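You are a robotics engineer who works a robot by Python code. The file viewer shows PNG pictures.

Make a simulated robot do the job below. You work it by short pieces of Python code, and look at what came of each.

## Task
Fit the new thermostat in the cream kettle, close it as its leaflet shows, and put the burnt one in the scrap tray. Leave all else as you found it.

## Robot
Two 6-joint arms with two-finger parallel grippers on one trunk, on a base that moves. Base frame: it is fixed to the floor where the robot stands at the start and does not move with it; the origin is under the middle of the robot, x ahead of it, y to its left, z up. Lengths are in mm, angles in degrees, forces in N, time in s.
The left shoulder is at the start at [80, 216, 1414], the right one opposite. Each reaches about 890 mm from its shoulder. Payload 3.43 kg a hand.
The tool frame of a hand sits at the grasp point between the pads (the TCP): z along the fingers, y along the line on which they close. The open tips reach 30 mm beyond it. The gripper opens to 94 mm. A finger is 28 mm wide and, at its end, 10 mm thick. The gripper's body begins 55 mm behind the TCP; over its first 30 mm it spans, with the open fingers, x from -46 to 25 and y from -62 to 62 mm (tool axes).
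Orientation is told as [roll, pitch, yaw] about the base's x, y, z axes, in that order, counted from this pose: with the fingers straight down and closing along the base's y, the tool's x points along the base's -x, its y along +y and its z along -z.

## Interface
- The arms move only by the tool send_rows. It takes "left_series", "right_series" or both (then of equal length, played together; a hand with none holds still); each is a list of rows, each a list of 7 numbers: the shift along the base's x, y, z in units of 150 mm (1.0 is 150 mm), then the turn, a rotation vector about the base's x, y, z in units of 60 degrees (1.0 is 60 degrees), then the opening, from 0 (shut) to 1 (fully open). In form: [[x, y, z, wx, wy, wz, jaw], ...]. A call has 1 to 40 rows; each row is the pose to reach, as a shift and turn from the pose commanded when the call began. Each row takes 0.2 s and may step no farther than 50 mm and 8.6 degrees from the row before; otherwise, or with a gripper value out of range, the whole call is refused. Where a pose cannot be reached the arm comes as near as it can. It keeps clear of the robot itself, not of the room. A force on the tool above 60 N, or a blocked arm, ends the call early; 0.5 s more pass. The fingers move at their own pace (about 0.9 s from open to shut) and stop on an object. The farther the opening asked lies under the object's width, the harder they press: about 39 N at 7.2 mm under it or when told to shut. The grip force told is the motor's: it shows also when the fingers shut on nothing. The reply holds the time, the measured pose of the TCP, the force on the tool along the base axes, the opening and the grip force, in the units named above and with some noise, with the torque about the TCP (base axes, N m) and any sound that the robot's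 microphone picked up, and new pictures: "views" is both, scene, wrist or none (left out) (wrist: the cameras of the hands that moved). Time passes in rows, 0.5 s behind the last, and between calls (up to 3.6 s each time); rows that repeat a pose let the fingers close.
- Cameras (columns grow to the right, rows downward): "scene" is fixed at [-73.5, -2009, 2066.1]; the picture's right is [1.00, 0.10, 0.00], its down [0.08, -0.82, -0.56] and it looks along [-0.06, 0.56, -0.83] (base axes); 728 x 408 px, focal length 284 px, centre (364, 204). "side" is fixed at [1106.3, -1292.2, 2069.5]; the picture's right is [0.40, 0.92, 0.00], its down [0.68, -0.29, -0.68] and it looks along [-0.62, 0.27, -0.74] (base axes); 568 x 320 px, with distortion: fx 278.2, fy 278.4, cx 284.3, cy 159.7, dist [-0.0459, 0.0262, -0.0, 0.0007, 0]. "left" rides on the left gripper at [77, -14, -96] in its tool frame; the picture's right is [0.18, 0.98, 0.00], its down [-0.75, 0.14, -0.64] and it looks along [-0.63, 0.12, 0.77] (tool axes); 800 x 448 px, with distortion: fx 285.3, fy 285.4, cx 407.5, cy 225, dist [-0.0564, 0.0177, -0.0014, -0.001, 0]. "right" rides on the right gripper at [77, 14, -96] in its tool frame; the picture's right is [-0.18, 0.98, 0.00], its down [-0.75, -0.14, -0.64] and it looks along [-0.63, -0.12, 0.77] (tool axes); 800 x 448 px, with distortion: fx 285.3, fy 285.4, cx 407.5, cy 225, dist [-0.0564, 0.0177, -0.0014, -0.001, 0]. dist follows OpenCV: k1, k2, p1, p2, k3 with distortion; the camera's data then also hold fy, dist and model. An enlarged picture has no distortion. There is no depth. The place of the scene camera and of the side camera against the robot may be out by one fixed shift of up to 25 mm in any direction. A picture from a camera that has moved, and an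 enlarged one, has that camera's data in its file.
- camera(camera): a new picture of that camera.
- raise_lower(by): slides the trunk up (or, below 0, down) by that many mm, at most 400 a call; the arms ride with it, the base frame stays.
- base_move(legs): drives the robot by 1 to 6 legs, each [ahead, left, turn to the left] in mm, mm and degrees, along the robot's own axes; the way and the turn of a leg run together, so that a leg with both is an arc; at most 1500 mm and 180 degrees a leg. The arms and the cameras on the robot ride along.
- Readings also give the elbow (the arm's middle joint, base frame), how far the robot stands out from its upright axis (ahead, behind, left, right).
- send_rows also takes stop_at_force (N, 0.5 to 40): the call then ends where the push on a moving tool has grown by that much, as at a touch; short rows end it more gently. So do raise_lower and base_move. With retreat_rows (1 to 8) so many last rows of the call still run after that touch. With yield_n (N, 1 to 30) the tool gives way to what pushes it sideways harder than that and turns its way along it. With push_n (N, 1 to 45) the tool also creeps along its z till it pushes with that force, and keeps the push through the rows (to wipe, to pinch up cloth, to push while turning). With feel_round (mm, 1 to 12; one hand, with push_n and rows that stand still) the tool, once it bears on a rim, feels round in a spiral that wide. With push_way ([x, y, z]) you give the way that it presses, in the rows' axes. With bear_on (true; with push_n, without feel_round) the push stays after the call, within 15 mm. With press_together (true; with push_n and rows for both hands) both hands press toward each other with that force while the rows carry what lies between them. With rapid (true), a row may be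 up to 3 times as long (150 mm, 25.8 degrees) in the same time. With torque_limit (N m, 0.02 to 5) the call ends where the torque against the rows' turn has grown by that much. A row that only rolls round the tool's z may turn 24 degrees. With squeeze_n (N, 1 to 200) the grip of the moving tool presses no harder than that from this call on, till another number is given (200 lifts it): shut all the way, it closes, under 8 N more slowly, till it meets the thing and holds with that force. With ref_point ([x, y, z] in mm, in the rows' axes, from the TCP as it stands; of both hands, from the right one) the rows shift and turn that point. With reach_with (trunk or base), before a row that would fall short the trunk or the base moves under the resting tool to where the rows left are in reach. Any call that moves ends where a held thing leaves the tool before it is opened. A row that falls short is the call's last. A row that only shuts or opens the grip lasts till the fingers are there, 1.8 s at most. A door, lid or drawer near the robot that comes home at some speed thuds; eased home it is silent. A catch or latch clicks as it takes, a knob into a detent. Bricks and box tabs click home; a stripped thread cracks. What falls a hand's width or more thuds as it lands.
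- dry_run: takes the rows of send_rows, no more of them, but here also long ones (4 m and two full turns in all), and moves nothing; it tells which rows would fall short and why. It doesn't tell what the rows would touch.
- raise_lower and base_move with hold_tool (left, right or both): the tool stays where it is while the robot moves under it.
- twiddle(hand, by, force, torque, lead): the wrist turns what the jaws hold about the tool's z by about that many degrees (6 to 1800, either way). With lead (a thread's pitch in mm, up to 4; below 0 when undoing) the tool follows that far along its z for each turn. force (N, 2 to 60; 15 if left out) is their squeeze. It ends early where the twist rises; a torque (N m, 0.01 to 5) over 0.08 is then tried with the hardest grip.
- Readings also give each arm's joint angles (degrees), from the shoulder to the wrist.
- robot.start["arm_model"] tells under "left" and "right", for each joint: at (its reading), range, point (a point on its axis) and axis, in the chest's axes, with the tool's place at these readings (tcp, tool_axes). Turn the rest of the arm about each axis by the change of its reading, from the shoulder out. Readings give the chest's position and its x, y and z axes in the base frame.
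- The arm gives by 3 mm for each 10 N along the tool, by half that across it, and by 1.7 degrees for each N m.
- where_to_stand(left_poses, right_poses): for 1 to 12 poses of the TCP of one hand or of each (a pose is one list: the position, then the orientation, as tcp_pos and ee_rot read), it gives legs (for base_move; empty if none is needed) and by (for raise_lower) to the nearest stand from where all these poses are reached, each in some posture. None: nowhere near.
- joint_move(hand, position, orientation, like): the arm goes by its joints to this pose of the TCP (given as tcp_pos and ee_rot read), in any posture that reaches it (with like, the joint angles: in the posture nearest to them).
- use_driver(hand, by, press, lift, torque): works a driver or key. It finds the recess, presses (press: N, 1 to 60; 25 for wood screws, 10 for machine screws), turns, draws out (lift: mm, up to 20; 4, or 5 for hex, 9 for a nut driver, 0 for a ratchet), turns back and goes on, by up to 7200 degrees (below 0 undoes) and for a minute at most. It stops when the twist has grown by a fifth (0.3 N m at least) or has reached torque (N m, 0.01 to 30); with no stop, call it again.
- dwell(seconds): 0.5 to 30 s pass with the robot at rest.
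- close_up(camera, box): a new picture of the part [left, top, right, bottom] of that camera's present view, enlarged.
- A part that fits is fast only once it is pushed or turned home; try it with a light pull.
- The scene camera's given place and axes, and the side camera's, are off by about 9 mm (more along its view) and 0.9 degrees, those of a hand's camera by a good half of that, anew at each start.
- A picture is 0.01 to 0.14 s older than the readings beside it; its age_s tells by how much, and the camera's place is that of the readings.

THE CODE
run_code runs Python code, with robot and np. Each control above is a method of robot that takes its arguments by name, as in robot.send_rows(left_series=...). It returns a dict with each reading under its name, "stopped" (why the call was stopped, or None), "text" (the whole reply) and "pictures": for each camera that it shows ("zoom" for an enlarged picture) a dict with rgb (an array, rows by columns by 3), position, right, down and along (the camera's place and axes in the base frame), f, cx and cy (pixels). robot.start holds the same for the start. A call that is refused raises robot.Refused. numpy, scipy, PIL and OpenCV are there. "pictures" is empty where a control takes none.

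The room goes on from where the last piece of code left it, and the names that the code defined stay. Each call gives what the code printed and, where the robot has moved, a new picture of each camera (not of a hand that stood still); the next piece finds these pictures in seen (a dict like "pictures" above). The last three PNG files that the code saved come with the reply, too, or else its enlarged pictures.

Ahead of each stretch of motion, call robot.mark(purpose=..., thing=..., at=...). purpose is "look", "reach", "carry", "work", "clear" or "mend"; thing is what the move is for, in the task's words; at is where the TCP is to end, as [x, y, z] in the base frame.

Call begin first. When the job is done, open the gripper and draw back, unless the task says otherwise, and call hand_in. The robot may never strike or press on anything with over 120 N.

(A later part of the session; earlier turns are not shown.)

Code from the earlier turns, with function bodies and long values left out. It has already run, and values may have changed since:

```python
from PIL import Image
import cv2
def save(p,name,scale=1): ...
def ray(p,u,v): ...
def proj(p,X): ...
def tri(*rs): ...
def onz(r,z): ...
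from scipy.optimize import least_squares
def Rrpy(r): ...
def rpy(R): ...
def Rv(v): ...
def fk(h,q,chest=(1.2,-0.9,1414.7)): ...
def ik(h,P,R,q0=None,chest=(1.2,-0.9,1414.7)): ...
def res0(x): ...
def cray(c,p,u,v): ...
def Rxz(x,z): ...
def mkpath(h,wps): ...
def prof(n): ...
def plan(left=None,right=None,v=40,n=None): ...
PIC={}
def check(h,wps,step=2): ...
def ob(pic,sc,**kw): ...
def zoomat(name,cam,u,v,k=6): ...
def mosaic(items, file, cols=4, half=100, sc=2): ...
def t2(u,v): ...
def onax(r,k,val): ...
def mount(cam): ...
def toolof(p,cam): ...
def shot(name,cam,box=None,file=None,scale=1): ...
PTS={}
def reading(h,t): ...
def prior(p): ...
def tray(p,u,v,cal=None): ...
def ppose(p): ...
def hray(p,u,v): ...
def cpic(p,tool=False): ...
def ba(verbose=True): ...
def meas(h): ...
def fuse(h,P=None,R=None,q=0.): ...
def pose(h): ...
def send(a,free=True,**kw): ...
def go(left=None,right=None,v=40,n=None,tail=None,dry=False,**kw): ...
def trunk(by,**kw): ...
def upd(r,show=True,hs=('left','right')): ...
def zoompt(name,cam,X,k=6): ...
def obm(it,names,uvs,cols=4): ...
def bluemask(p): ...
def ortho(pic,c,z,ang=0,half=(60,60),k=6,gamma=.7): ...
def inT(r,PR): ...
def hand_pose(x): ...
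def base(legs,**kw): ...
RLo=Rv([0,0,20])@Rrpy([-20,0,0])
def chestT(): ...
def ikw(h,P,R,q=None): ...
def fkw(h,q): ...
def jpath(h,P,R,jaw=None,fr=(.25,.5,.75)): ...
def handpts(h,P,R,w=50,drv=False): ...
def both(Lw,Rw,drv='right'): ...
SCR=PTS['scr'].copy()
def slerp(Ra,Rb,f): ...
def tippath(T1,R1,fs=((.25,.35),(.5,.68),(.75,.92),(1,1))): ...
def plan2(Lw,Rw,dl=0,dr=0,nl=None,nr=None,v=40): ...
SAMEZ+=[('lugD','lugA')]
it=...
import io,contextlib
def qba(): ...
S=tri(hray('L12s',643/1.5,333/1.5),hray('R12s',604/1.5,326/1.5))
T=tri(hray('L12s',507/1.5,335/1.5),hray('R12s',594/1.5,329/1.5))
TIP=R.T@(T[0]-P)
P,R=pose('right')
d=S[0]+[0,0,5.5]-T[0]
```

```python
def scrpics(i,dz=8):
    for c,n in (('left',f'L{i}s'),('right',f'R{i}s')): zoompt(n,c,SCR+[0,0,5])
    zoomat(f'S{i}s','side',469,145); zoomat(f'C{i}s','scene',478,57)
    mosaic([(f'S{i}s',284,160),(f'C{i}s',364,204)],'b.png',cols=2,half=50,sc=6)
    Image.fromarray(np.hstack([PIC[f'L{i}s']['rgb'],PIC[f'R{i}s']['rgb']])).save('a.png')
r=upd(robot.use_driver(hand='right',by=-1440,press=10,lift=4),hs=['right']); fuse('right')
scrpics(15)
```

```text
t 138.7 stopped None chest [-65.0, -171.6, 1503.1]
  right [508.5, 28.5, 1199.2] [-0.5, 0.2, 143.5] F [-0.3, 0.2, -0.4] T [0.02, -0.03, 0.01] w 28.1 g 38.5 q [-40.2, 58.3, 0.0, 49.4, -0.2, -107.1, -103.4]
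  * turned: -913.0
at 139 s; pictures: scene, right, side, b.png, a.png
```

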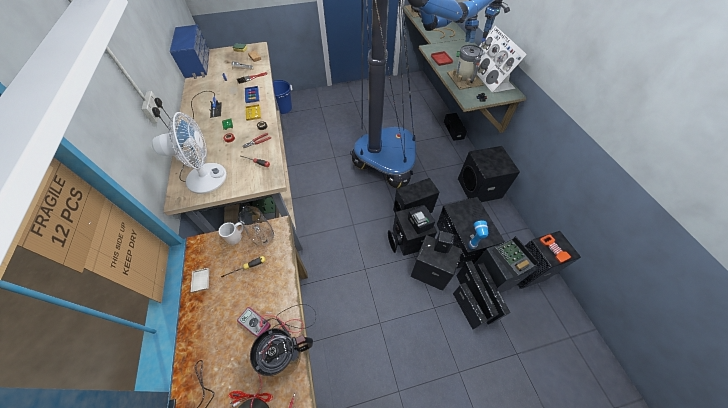

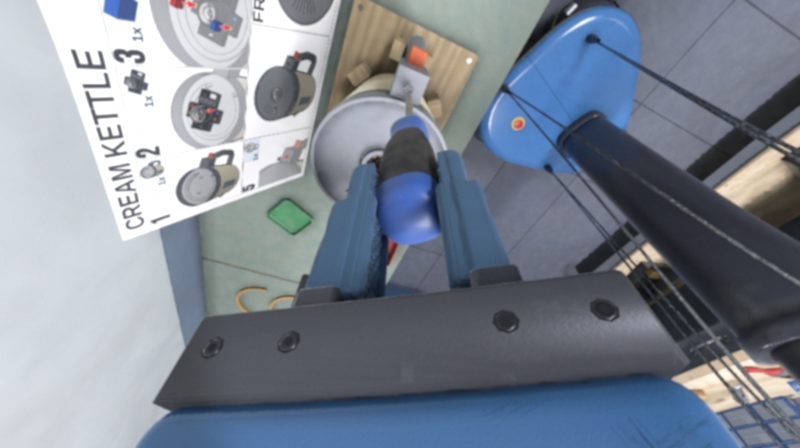

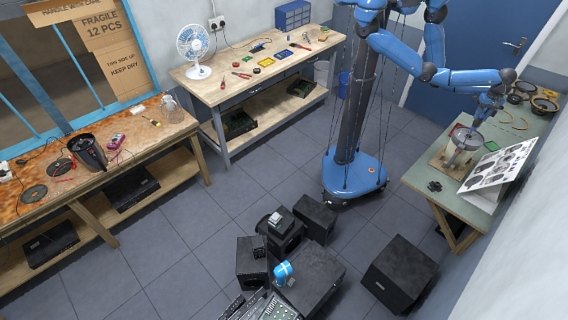

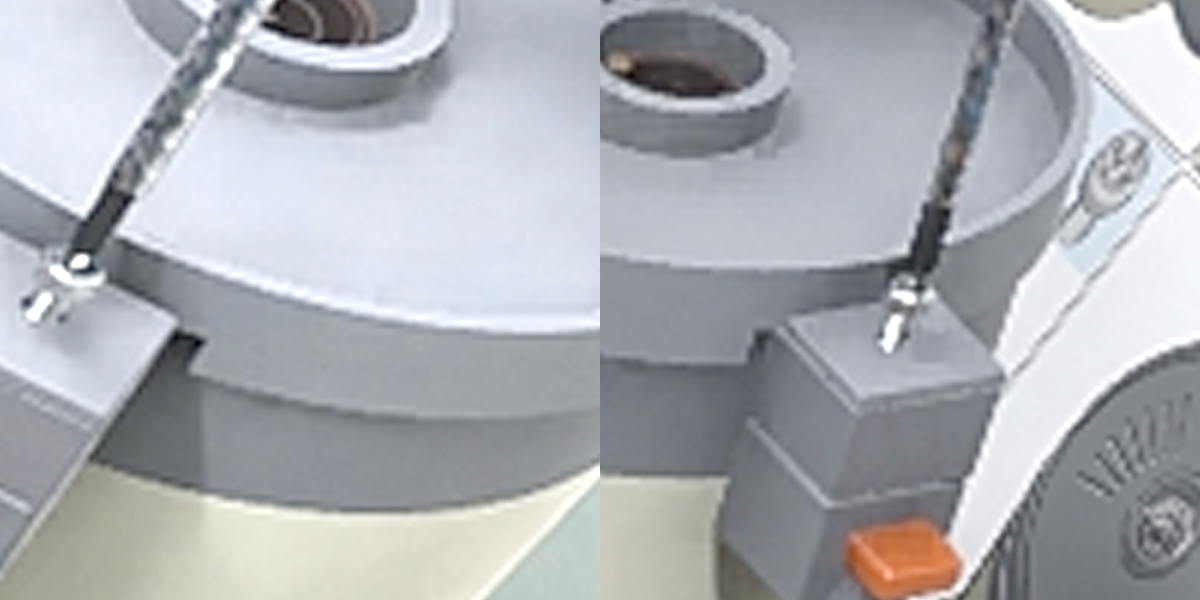

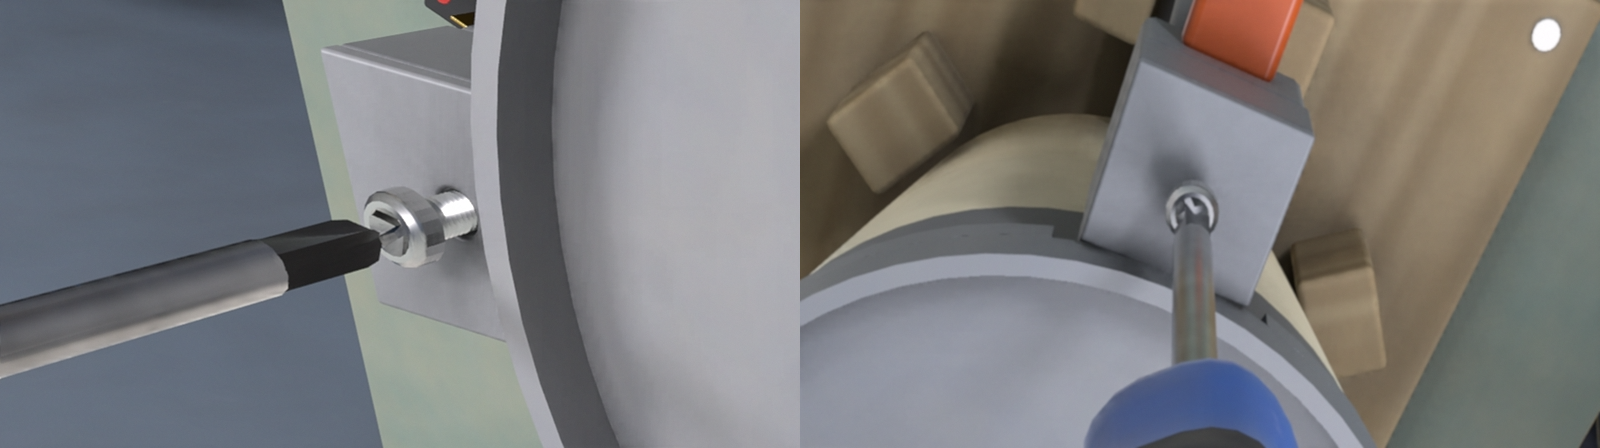

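```python
def rise(pic,uv,lug):
    A=onz(hray(pic,*lug),PTS['lugA'][2]); c=PTS['scr']+A-PTS['lugA']
    X,e=tri(hray(pic,*uv),(c,np.array([0,0,1.]))); return round(X[2]-PTS['scr'][2],2),e,A-PTS['lugA']
print(rise('L13s',(429,221),(326,47)),rise('L14s',(410,226),(320,49)),rise('L15s',(385,232),(322,49)))
# leaflet plane
ex=np.array([np.sin(np.radians(20.7)),-np.cos(np.radians(20.7)),0]); nn=np.array([np.cos(np.radians(20.7)),np.sin(np.radians(20.7)),0]); up=nn*.5+np.array([0,0,.866]); N=np.cross(ex,up)
def onleaf(pic,u,v):
    o,d=hray(pic,u,v); return o+d*((PTS['lf']-o)@N)/(d@N)
def leafimg(pic,c,half=25,k=16):
    u,v=np.meshgrid(np.arange(-half*k,half*k)/k,np.arange(-half*k,half*k)/k); X=c+u[...,None]*ex-v[...,None]*up
    uv=proj(cpic(pic),X.reshape(-1,3)).reshape(*u.shape,2).astype(np.float32); return cv2.remap(PIC[pic]['rgb'],uv[...,0],uv[...,1],cv2.INTER_CUBIC)
c=onleaf('L12i',392,222); zoomat('R15l','right',280,160)
Image.fromarray(np.hstack([leafimg('L12i',c,20,20),leafimg('R15l',onleaf('R15l',400,224),50,8)])).save('a.png')
```

```text
(np.float64(0.63), [0.1, 0.1], array([ 0.66, -0.27,  0.01])) (np.float64(2.73), [0.1, 0.1], array([ 1.26, -0.87,  0.01])) (np.float64(6.83), [0.1, 0.1], array([ 0.96, -0.57,  0.01]))
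at 139 s; pictures: a.png
```

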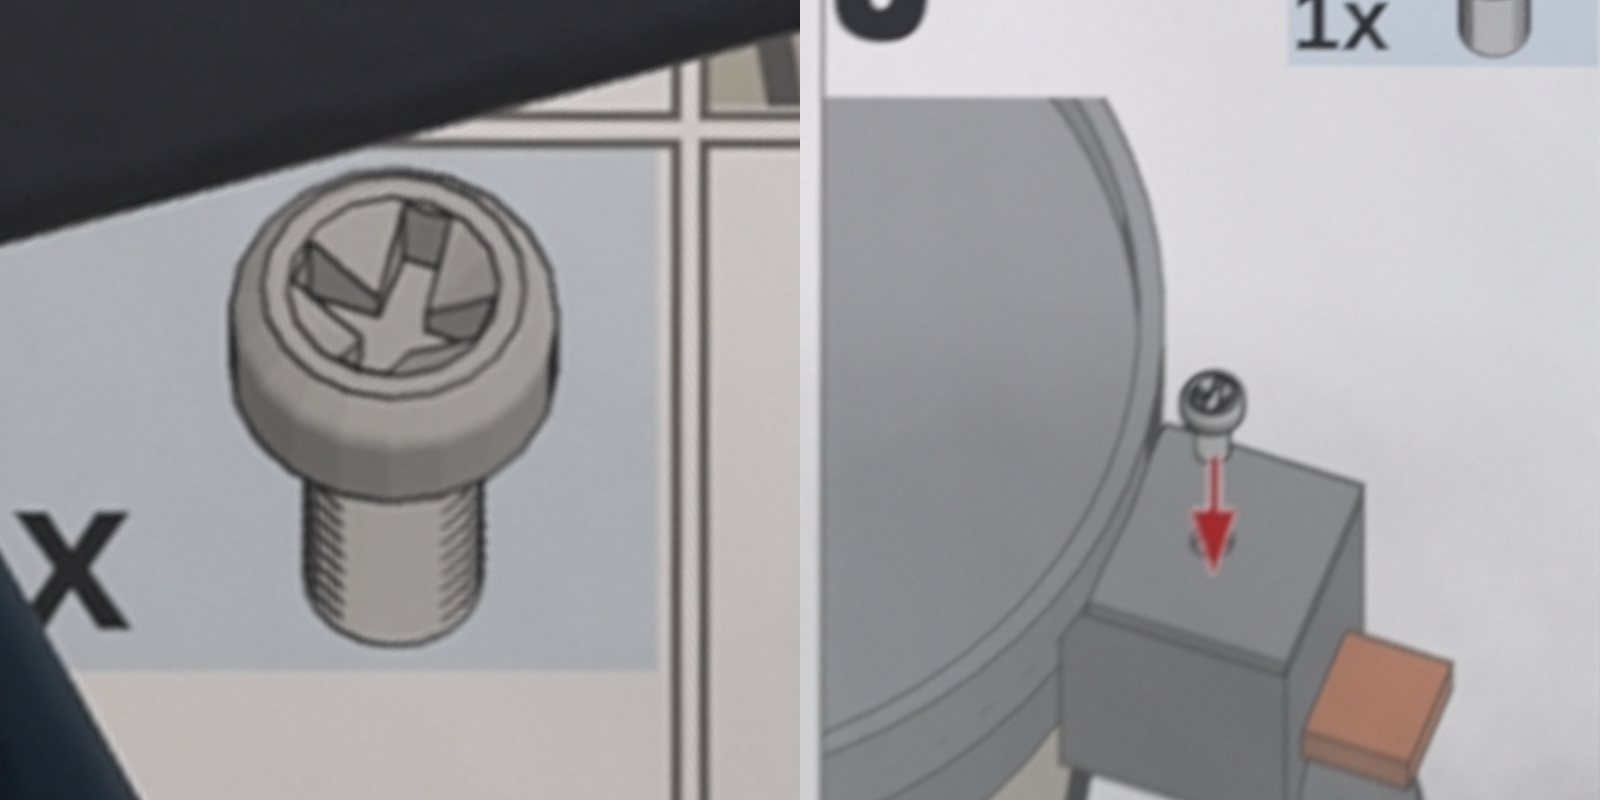

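```python
r=upd(robot.use_driver(hand='right',by=-780,press=8,lift=4),hs=['right']); fuse('right')
scrpics(16)
```

```text
t 158.9 stopped it comes no further out chest [-65.1, -171.7, 1503.1]
  right [506.7, 31.1, 1200.4] [-0.2, 0.5, 135.5] F [0.9, 0.8, -1.0] T [-0.03, 0.0, 0.0] w 28.1 g 39.1 q [-40.5, 58.8, 0.0, 48.2, -0.5, -106.8, -95.3]
  * turned: -365.0
at 159 s; pictures: scene, right, side, b.png, a.png
```

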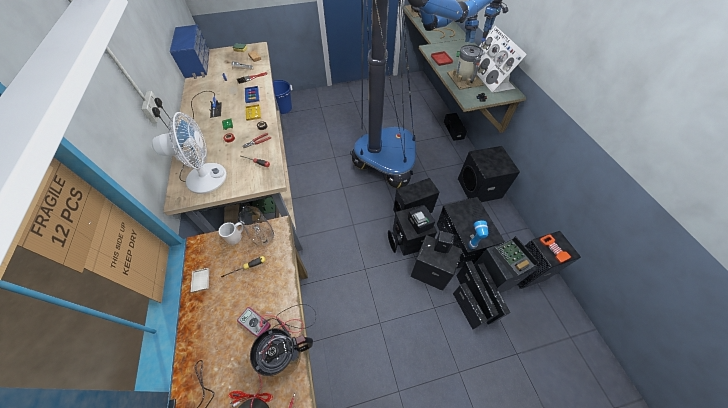

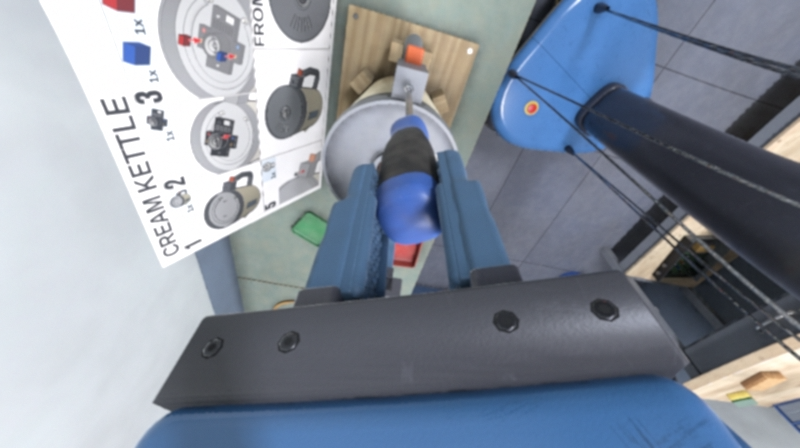

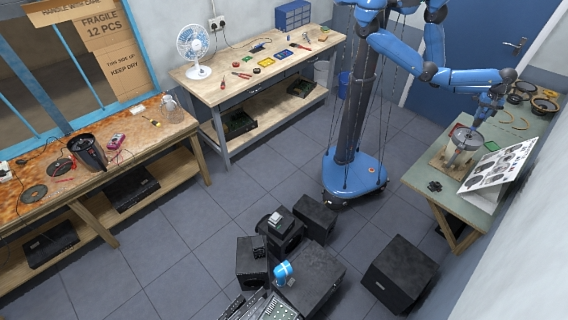

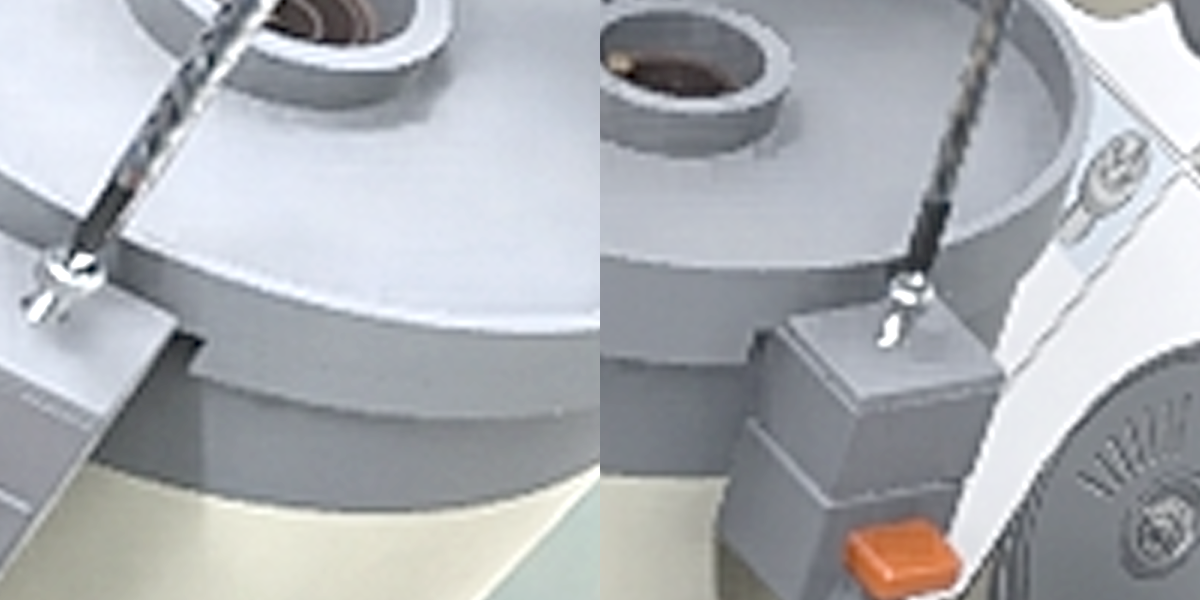

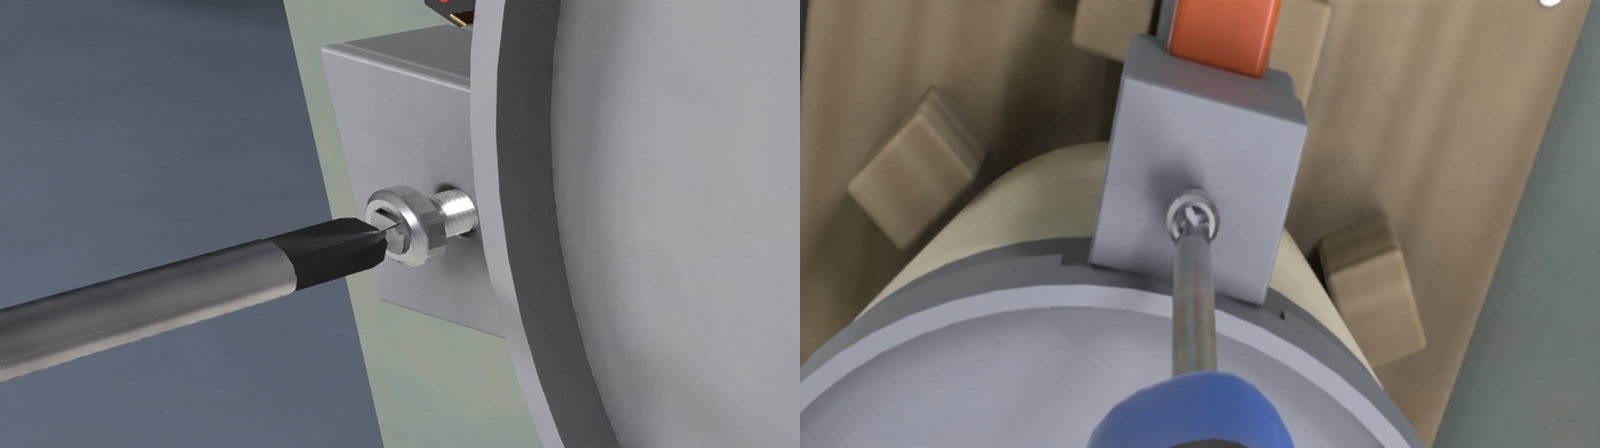

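```python
def circfit(obs,c0,r0):
    def f(x):
        return [np.linalg.norm(onax(hray(p,u,v),2,x[2])[:2]-x[:2])-x[3] for p,u,v in obs]
    s=least_squares(f,[*c0,r0]); return s.x,np.abs(s.fun).max()
print(circfit([('L12h',u,v) for u,v in[(355,85),(239,205),(533,285),(262,122),(280,315),(470,140),(500,380)]]+[('R12h',u,v) for u,v in[(424,107),(271,258),(524,205),(365,363),(480,315),(310,160)]],(474,118,994),22))
az=np.radians(22); RP=Rxz([np.sin(az),-np.cos(az),0],[np.cos(az),np.sin(az),-.22]); PP=np.array([350,-340,1200.])
PR,RRn=pose('right')
Rw=[(PR+[0,0,14],RRn),([490,-40,1228],slerp(RRn,RP,.17)),([450,-150,1225],slerp(RRn,RP,.45)),([400,-255,1212],slerp(RRn,RP,.75)),(PP,RP)]
HUB=np.array([473.9,117.7]); RK=Rrpy([0,0,20.7])
Lw=[([465,135,1052],slerp(RLo,RK,.75),.62),([*HUB,1034],RK,.64)]
check('right',Rw); check('left',Lw); both(Lw,Rw)
```

```text
(array([473.69, 117.92, 993.37,  22.06]), np.float64(1.1483520941282102))
0 [ 507.   30. 1213.] [ -40.6   59.8    0.    48.5   -0.5 -108.1  -95.2] 0.0 dk 102.0
2 [ 494.  -26. 1228.] [ -37.6   45.1    0.    80.6   -1.5 -114.9  -96.1] 0.0 dk 154.0
4 [ 472.  -95. 1227.] [ -33.2   30.1    0.   106.7   -1.4 -112.5  -97.1] 0.0 dk 222.0
6 [ 445. -161. 1224.] [ -27.5   15.4    0.   125.4    0.6 -103.1  -97.9] 0.0 dk 290.0
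8 [ 417. -222. 1217.] [-19.9  -0.9   0.  137.5   5.3 -85.7 -99.7] 0.0 dk 354.0
10 [ 385. -281. 1208.] [  -8.3  -18.1    0.   142.7   16.6  -62.1 -107.8] 0.0 dk 418.0
12 [ 356. -330. 1201.] [   6.6  -30.     0.   141.6   40.9  -46.1 -129.5] 0.0 dk 472.0
13 [ 350. -340. 1200.] [  10.3  -31.8    0.   140.8   48.   -44.7 -136.1] 0.0 dk 483.0
0 [ 452.  168. 1051.] [  23.4   17.5    0.    93.5   17.8 -111.1    3.2] 0.0 dk 47.0
2 [ 468.  128. 1048.] [  12.    18.5    0.    93.     3.2 -111.     9.8] 0.0 dk 6.0
3 [ 474.  118. 1034.] [   9.2   18.8    0.    89.9   -0.  -108.7   11.5] 0.0 dk 9.0
[(99, [509.0, 29.0, 1013.0]), (110, [515.0, 16.0, 1024.0]), (132, [526.0, -7.0, 1031.0]), (154, [536.0, -30.0, 1037.0]), (175, [543.0, -55.0, 1045.0]), (196, [548.0, -79.0, 1054.0]), (217, [553.0, -103.0, 1066.0]), (232, [555.0, -128.0, 1078.0]), (246, [556.0, -152.0, 1091.0]), (260, [554.0, -179.0, 1106.0]), (277, [550.0, -207.0, 1122.0]), (297, [542.0, -236.0, 1139.0]), (311, [535.0, -256.0, 1151.0]), (318, [531.0, -267.0, 1157.0])]
at 159 s; pictures: none, as the robot has not moved
```

```python
RSCR=pose('right')
HUB=np.array([473.9,117.6])
Lw=[([463,140,1052],slerp(RLo,RK,.7),.62),([*HUB,1036],RK,.64),([*HUB,1018],RK,.62)]
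robot.mark(purpose='reach',thing='kettle base cover',at=[*HUB,1017])
r=send(plan2(Lw,Rw,dl=8,nl=10,nr=17))
shot('L17c','left',[200,30,640,290],'a.png',1.5); shot('L17','left'); shot('R17','right'); zoompt('R17k','right',[490,70,985],4); save(PIC['R17k'],'b.png',1.5)
```

```text
t 163.0 stopped None chest [-65.2, -172.2, 1503.1]
  left [472.5, 116.0, 1018.0] [0.0, 0.1, 20.9] F [0.0, 0.4, 0.2] T [-0.02, -0.01, 0.0] w 58.5 g 0.0 q [9.1, 18.1, 0.0, 88.3, 0.1, -106.5, 11.9]
  right [350.7, -341.3, 1197.9] [-77.4, 0.1, 112.3] F [0.1, 0.1, -1.0] T [-0.04, 0.1, -0.01] w 28.1 g 38.9 q [11.7, -32.0, 0.0, 140.6, 49.6, -45.6, -137.9]
  est left [ 473.21  116.97 1018.1 ] [-0.    0.09 20.79] meas [ 472.8   116.6  1018.17]
  est right [ 350.17 -342.46 1197.57] [-77.47   0.16 112.19] meas [ 350.18 -342.61 1197.43]
at 163 s; pictures: scene, right, left, side, a.png, b.png
```

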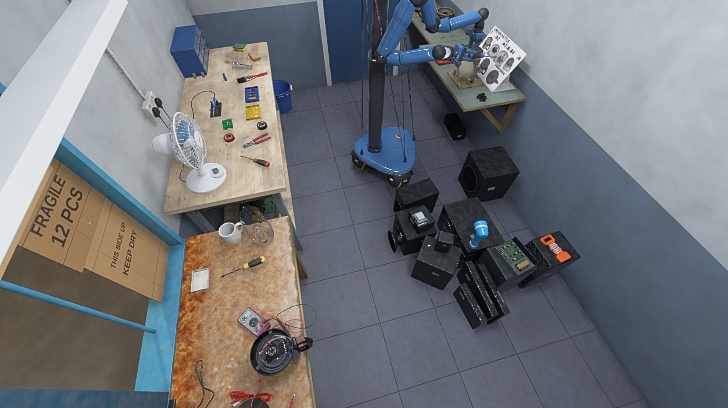

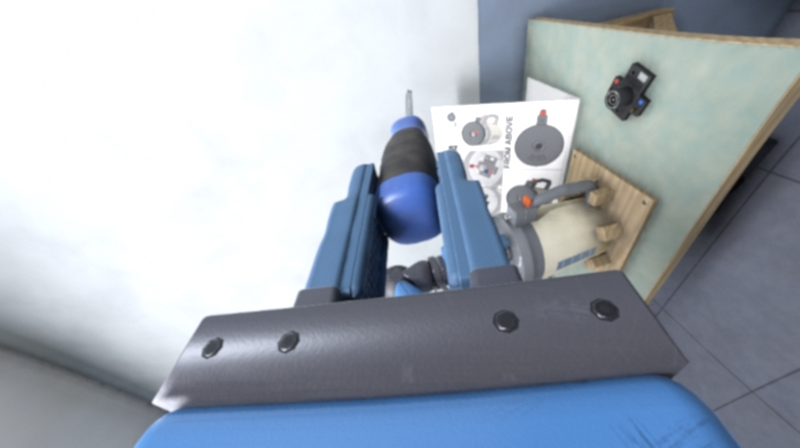

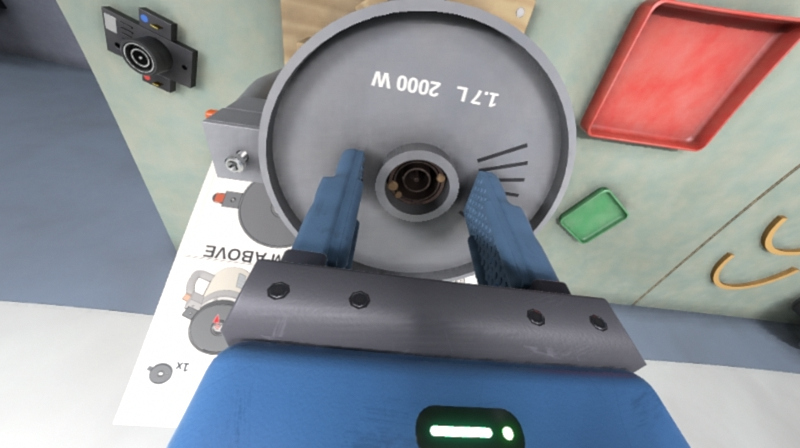

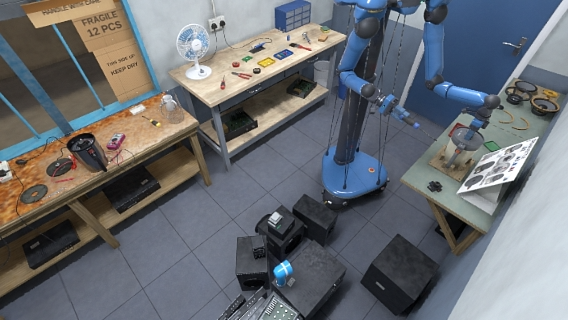

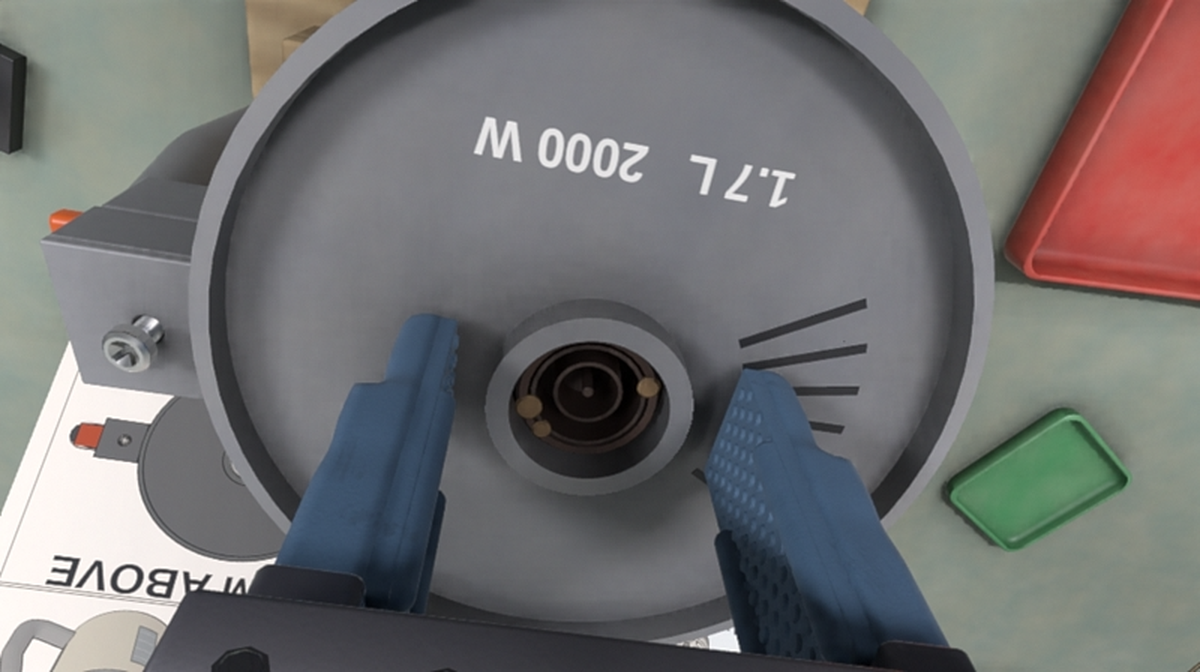

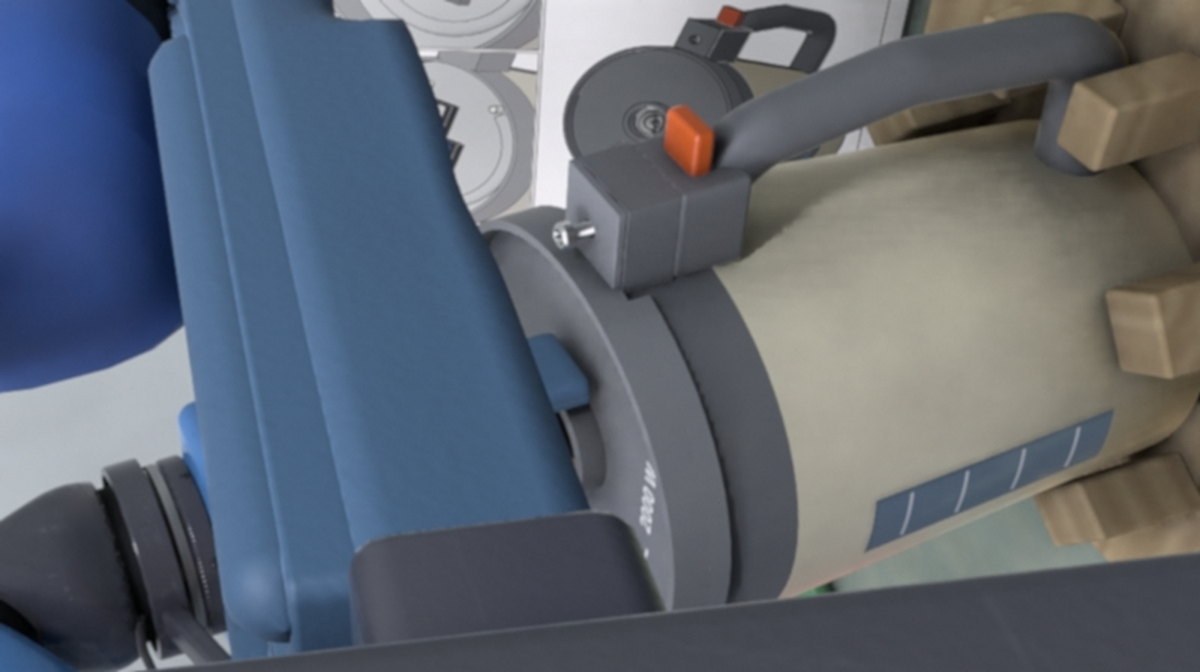

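```python
def tcirc(pic,uvs,r,sc=1,z0=25):
    f=lambda x:[np.linalg.norm(onax(tray(pic,u/sc,v/sc),2,x[2])[:2]-x[:2])-r for u,v in uvs]
    s=least_squares(f,[0,0,z0]); return s.x,np.abs(s.fun).max()
print(tcirc('L17c',[(588,318),(485,405),(693,405),(588,495),(515,470),(660,470),(515,343),(662,345)],22,1.5))
ob('L17c',1.5,v1=(740,344),opin=(587,391),lugA=(42,240),lugC=(82,382))
it=[zoompt('L17'+n,'left',PTS[n]) for n in('blue','pin','h1','sFL')]+[zoompt('R17'+n,'right',PTS[n]) for n in('blue','pin','sFR','sBR')]; mosaic(it,'a.png')
zoompt('L17t','left',PTS['pin']-[0,0,15],4); save(PIC['L17t'],'b.png',1.5); zoompt('R17t','right',PTS['pin']-[0,0,15],6); save(PIC['R17t'],'c.png',1.5)
```

```text
(array([ 0.03, -0.5 , 24.86]), np.float64(0.3819075279343487))
at 163 s; pictures: a.png, b.png, c.png
```

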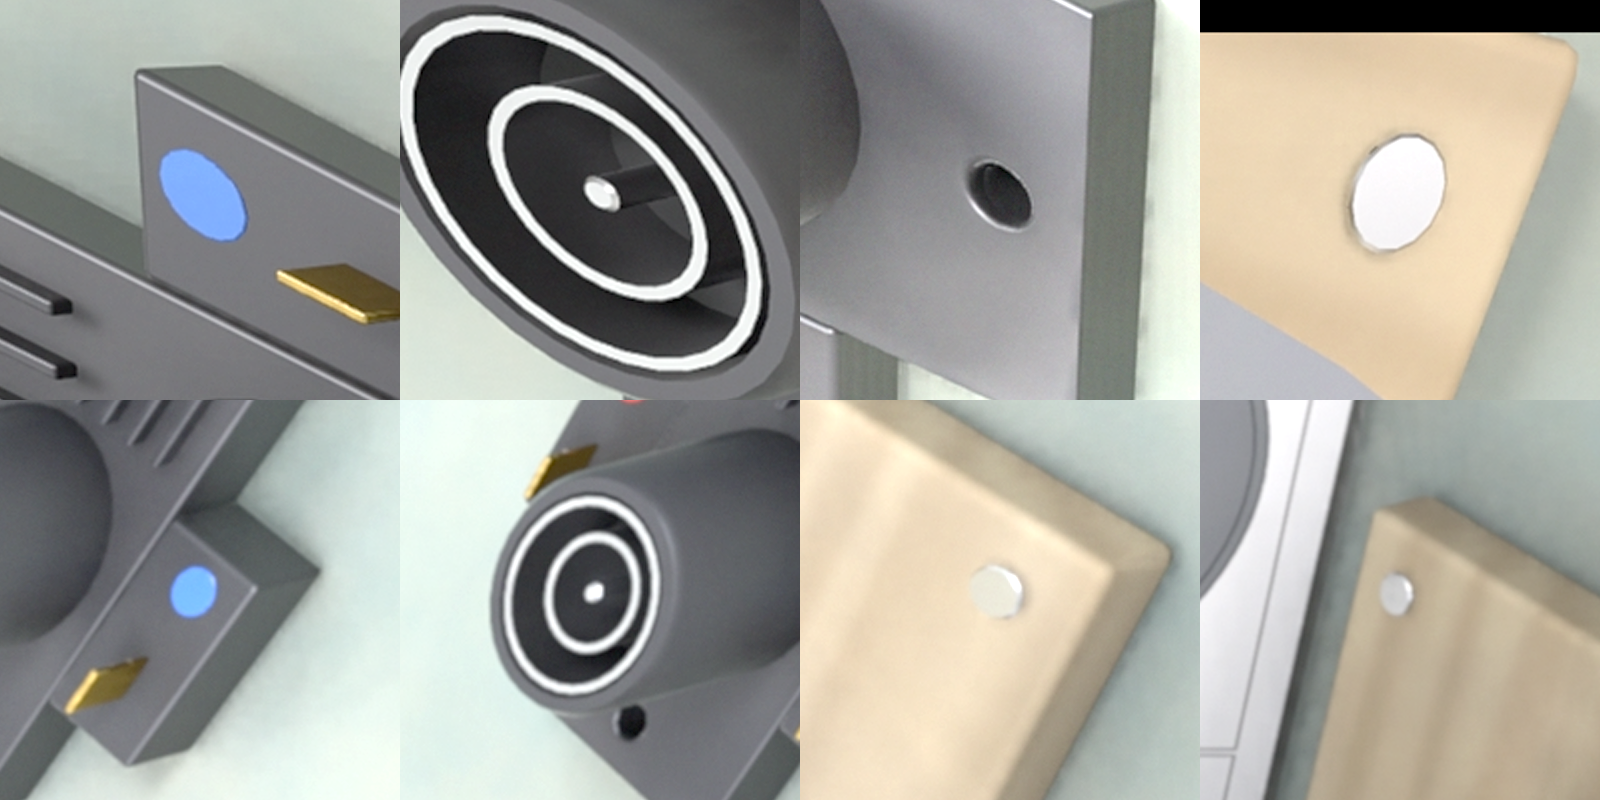

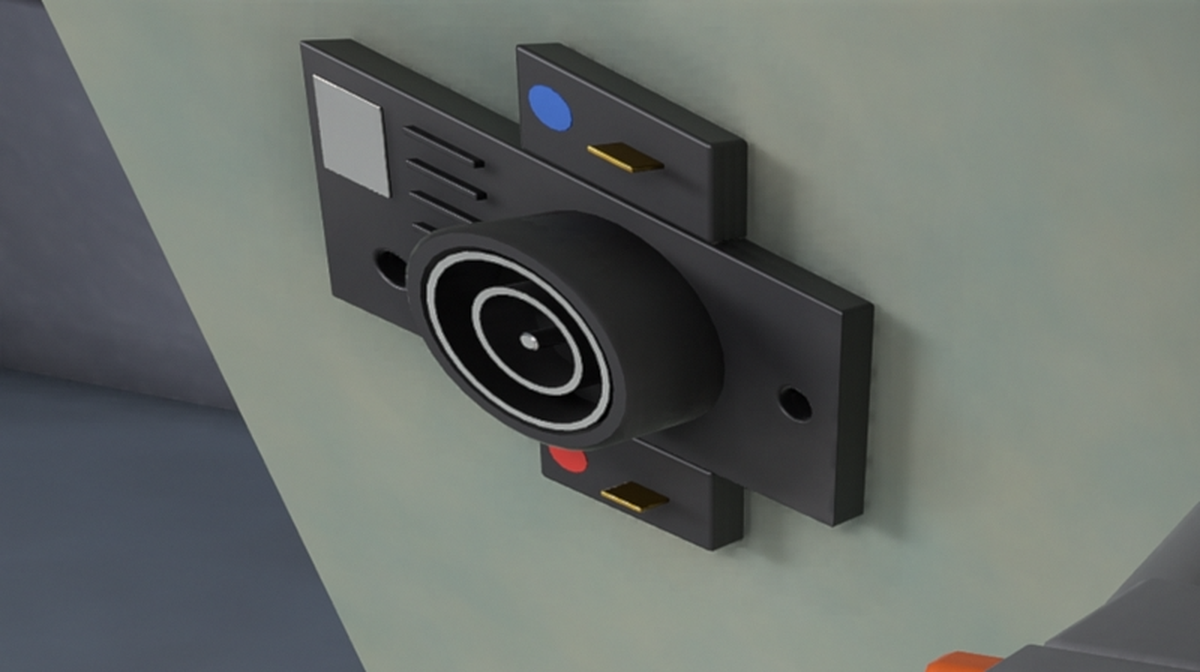

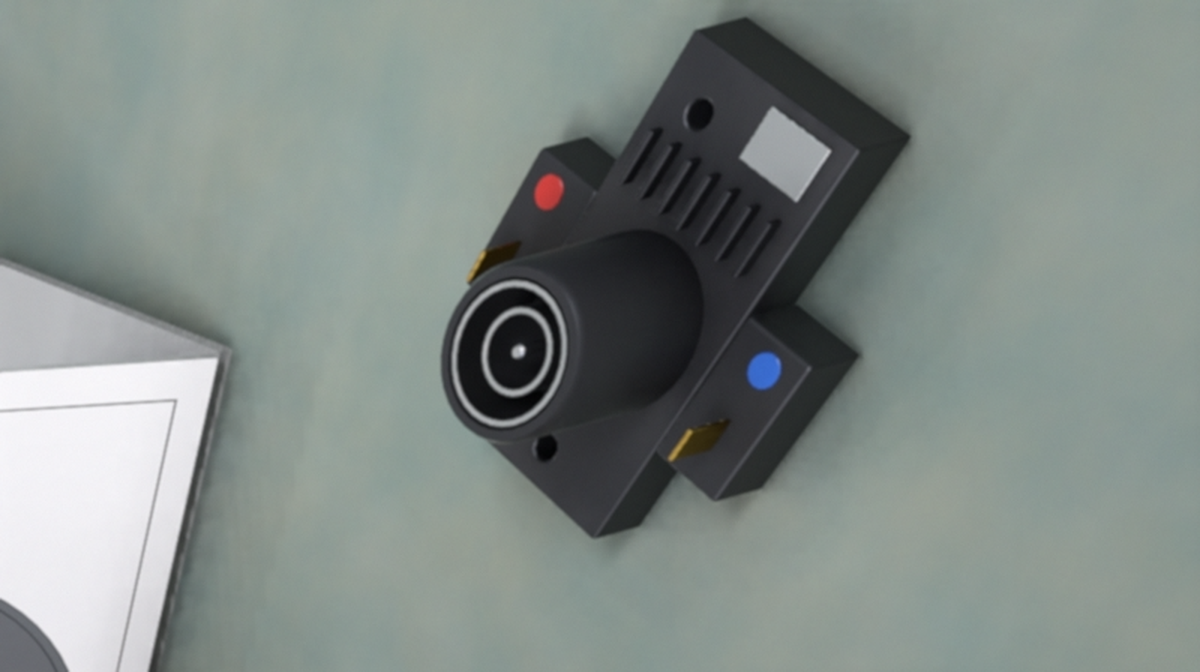

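```python
obm(it,['blue','pin','h1','sFL','blue','pin','sFR','sBR'],[(203,195),(601,193),(1000,194),(1398,192),(194,592),(594,592),(996,591),(1396,594)])
ob('L17t',1.5,tc1=(843,315),tc2=(712,145),tc3=(517,46),tc4=(301,42),tb4=(350,39),tc5=(333,295),tc6=(833,526),tbA=(588,148),tbB=(633,170),trA=(602,491),trB=(645,511))
ob('R17t',1.5,tc1=(595,537),tc2=(716,500),tc3=(810,368),tc4=(858,152),tb4=(910,136),tc5=(696,32),h2=(699,113),red=(548,191),tbA=(690,430),tbB=(671,461),trA=(487,251),trB=(469,281),h1=(545,448))
ob('R1t',1.5,tc4=(363,347),tb4=(333,303),tc5=(386,556),h2=(436,486),red=(576,525),tc6=(802,385),tbA=(667,218),tbB=(703,206))
qba()
for n in('pin','h1','h2','blue','red','tc1','tc4','tc5','tc6','tb4','tc2','tc3','tbA','tbB','trA','trB','opin','v1'): print(n,PTS[n])
P,R=pose('left'); PG=P+R@[0,-.5,2.2]
r=go(left=[(PG,R,.53)],n=2,tail=[0,0])
COV=pose('left'); shot('L18c','left',[200,30,640,290]); zoompt('L18s','left',SCR)
robot.mark(purpose='carry',thing='kettle base cover',at=[356,556,820])
r=go(left=[(PG+[0,0,32],R)],n=7,stop_at_force=14)
shot('L19c','left',[200,30,640,290],'a.png',1.5); zoompt('R19k','right',[490,70,985],5); save(PIC['R19k'],'b.png',1.5); zoomat('C19','scene',474,52); save(PIC['C19'],'c.png',1.5)
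```

```text
cost 57.18417240140923 {'left': array([ 2.97, -6.62, -6.29, -0.27,  0.04,  0.09]), 'right': array([-2.18, -2.27,  3.36, -0.07, -0.02, -0.25])} sd [0.59 0.25 0.7  0.05 0.0
pin [ 580.56 -127.37  811.38]
h1 [ 579.31 -100.3   789.47]
h2 [ 593.24 -160.19  788.39]
blue [ 552.1  -137.7   789.69]
red [ 610.32 -134.93  789.67]
tc1 [559.45 -94.56 789.42]
tc4 [ 562.91 -172.12  789.43]
tc5 [ 601.92 -170.02  789.76]
tc6 [598.45 -92.68 789.77]
tb4 [ 562.82 -172.06  779.97]
tc2 [ 544.17 -115.57  789.58]
tc3 [ 545.57 -142.75  789.54]
tbA [ 551.43 -127.73  797.62]
tbB [ 551.15 -121.61  797.57]
trA [ 609.1  -125.25  797.4 ]
trB [ 609.12 -118.67  797.12]
opin [474.13 117.15 983.02]
v1 [447.49 138.92 983.43]
t 164.4 stopped None chest [-65.4, -171.7, 1503.1]
  left [474.1, 117.2, 1016.1] [-0.1, 0.0, 20.9] F [-0.3, 1.3, 1.5] T [-0.26, -0.02, -0.03] w 43.2 g 39.0 q [9.0, 18.2, 0.0, 87.8, 0.1, -106.0, 12.0]
  * left_mean force: [-0.38, 0.55, 1.67]
  * right_mean force: [-0.12, 0.06, -0.9]
  est left [ 473.71  116.61 1015.96] [-0.03  0.08 20.82] meas [ 474.19  116.77 1016.03]
t 167.1 stopped None chest [-63.3, -169.1, 1502.9]
  left [474.7, 115.0, 1048.9] [0.4, 0.0, 20.9] F [-0.6, -0.2, -6.7] T [0.05, 0.03, 0.02] w 43.2 g 38.8 q [8.7, 19.2, 0.0, 92.3, -0.4, -111.6, 12.2]
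  est left [ 473.98  116.08 1048.08] [ 0.13  0.08 20.82] meas [ 475.09  115.29 1048.42]
at 167 s; pictures: scene, left, side, a.png, b.png, c.png
```

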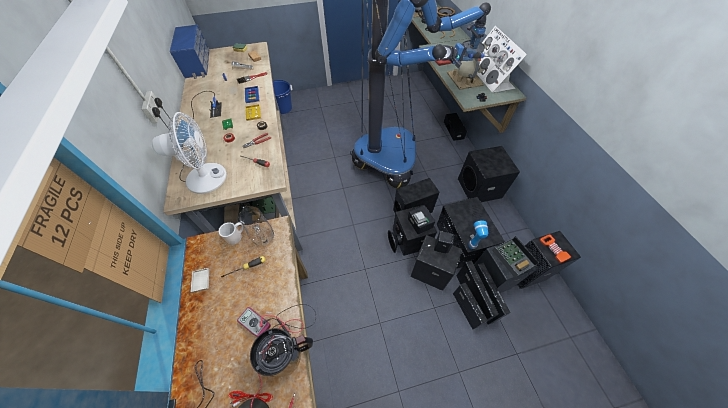

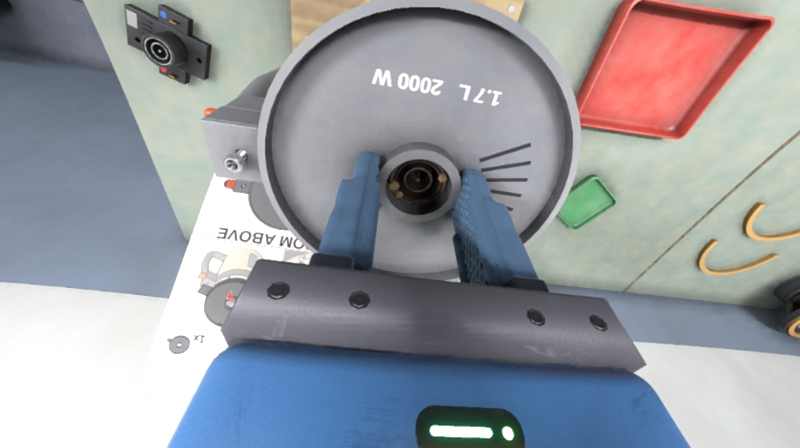

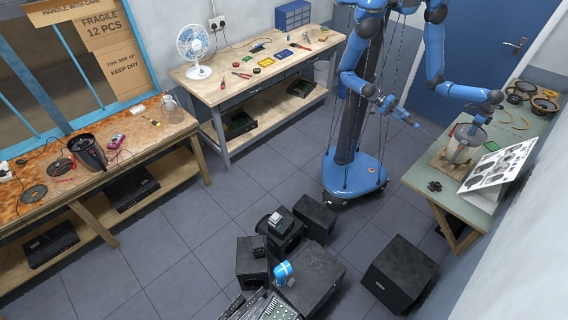

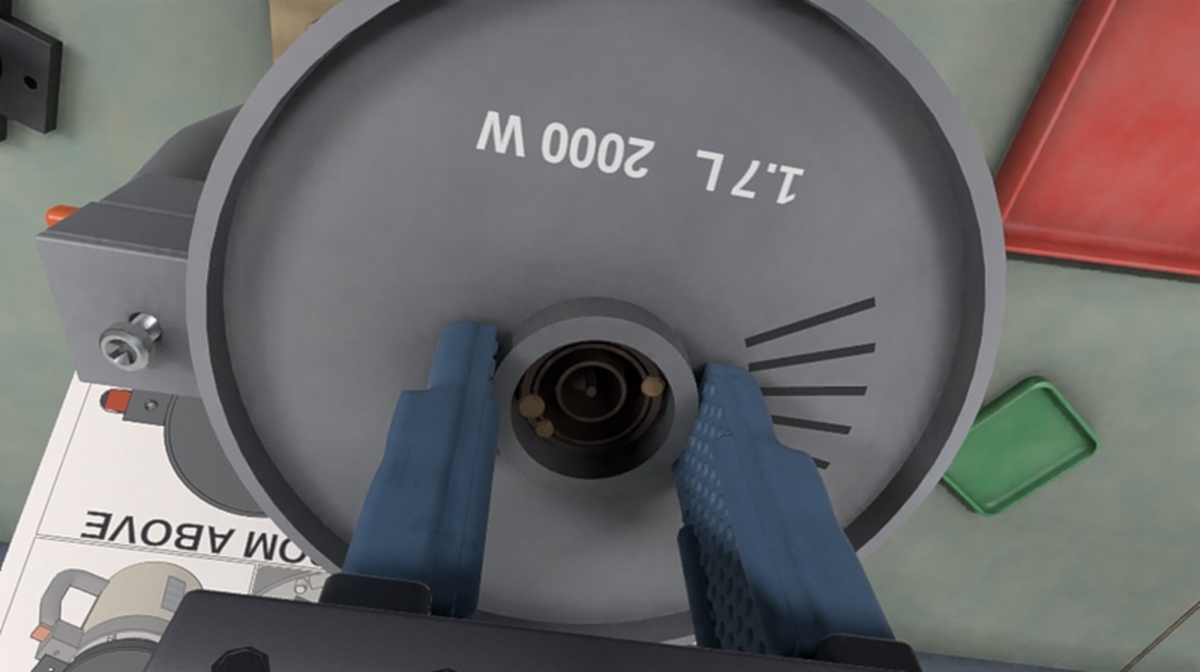

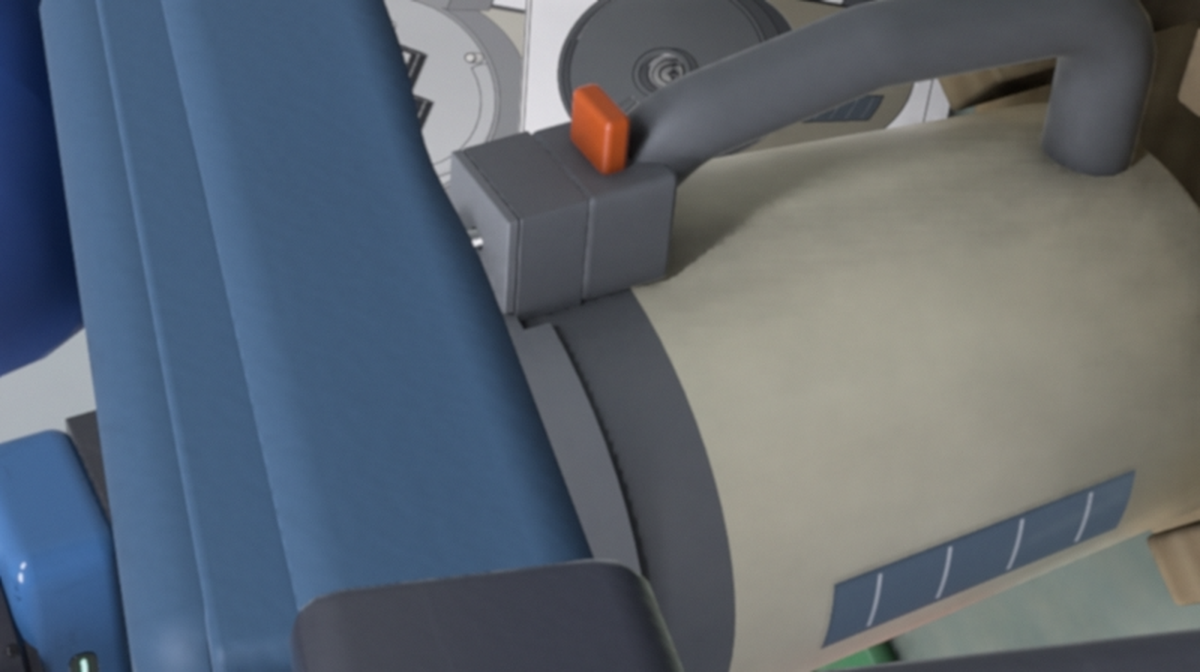

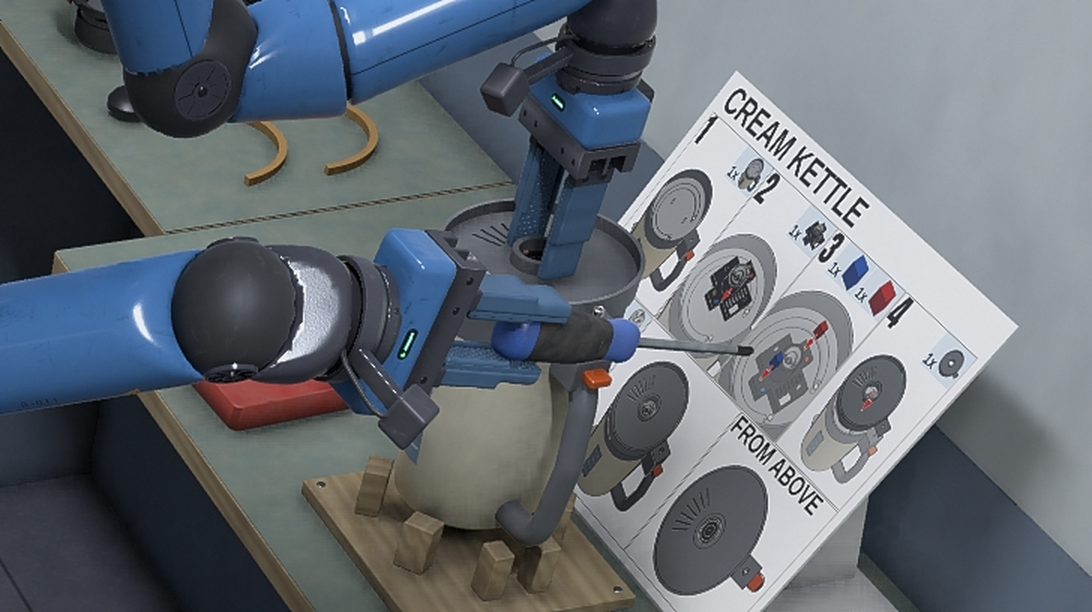

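```python
p=PIC['L18s']; b=proj(cpic('L17'),SCR)[0]
zoompt('L19s','left',SCR+[0,0,32]); zoomat('S19','side',474,138); save(PIC['S19'],'b.png',2)
zoompt('R19s','right',SCR+[0,0,25])
Image.fromarray(np.vstack([np.hstack([PIC['L18c']['rgb'],PIC['L19c']['rgb']]),np.hstack([PIC['L18s']['rgb'],PIC['L19s']['rgb']])])).save('a.png')
def shift(a,b,u,v,h=14,s=8):
    A=PIC[a]['rgb'].astype(np.float32);B=PIC[b]['rgb'].astype(np.float32); k=5
    t=cv2.resize(A[v-h:v+h,u-h:u+h],None,fx=k,fy=k); w=cv2.resize(B[v-h-s:v+h+s,u-h-s:u+h+s],None,fx=k,fy=k)
    m=cv2.matchTemplate(w,t,cv2.TM_CCOEFF_NORMED); y,x=np.unravel_index(m.argmax(),m.shape); return round(x/k-s,1),round(y/k-s,1),round(float(m.max()),2)
for n,u,v in [('pin',391,261),('blob',354,270),('blob2',435,257),('vent',500,228),('screw',80,233),('lug',28,158),('switch',40,143),('W',325,88)]: print(n,shift('L18c','L19c',u,v,10))
robot.mark(purpose='mend',thing='cream kettle',at=PG.tolist())
r=go(left=[(PG+[0,0,.3],R)],n=7,stop_at_force=12)
zoompt('R20k','right',[490,70,960],5); save(PIC['R20k'],'c.png',1.5)
```

```text
pin (np.float64(0.0), np.float64(0.0), 0.99)
blob (np.float64(0.0), np.float64(0.0), 1.0)
blob2 (np.float64(0.0), np.float64(0.0), 1.0)
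vent (np.float64(0.0), np.float64(0.0), 1.0)
screw (np.float64(0.0), np.float64(0.0), 0.99)
lug (np.float64(0.0), np.float64(0.0), 1.0)
switch (np.float64(0.0), np.float64(-0.2), 1.0)
W (np.float64(0.0), np.float64(0.0), 1.0)
t 168.9 stopped None chest [-63.3, -169.2, 1502.9]
  left [473.4, 117.7, 1018.6] [-0.3, 0.0, 20.9] F [1.1, 0.0, -5.0] T [0.08, -0.12, 0.01] w 43.2 g 39.3 q [9.1, 17.8, 0.0, 88.5, 0.2, -106.1, 12.0]
  est left [ 473.37  116.72 1016.48] [-0.08  0.05 20.83] meas [ 473.33  117.17 1017.08]
at 169 s; pictures: scene, left, side, b.png, a.png, c.png
```

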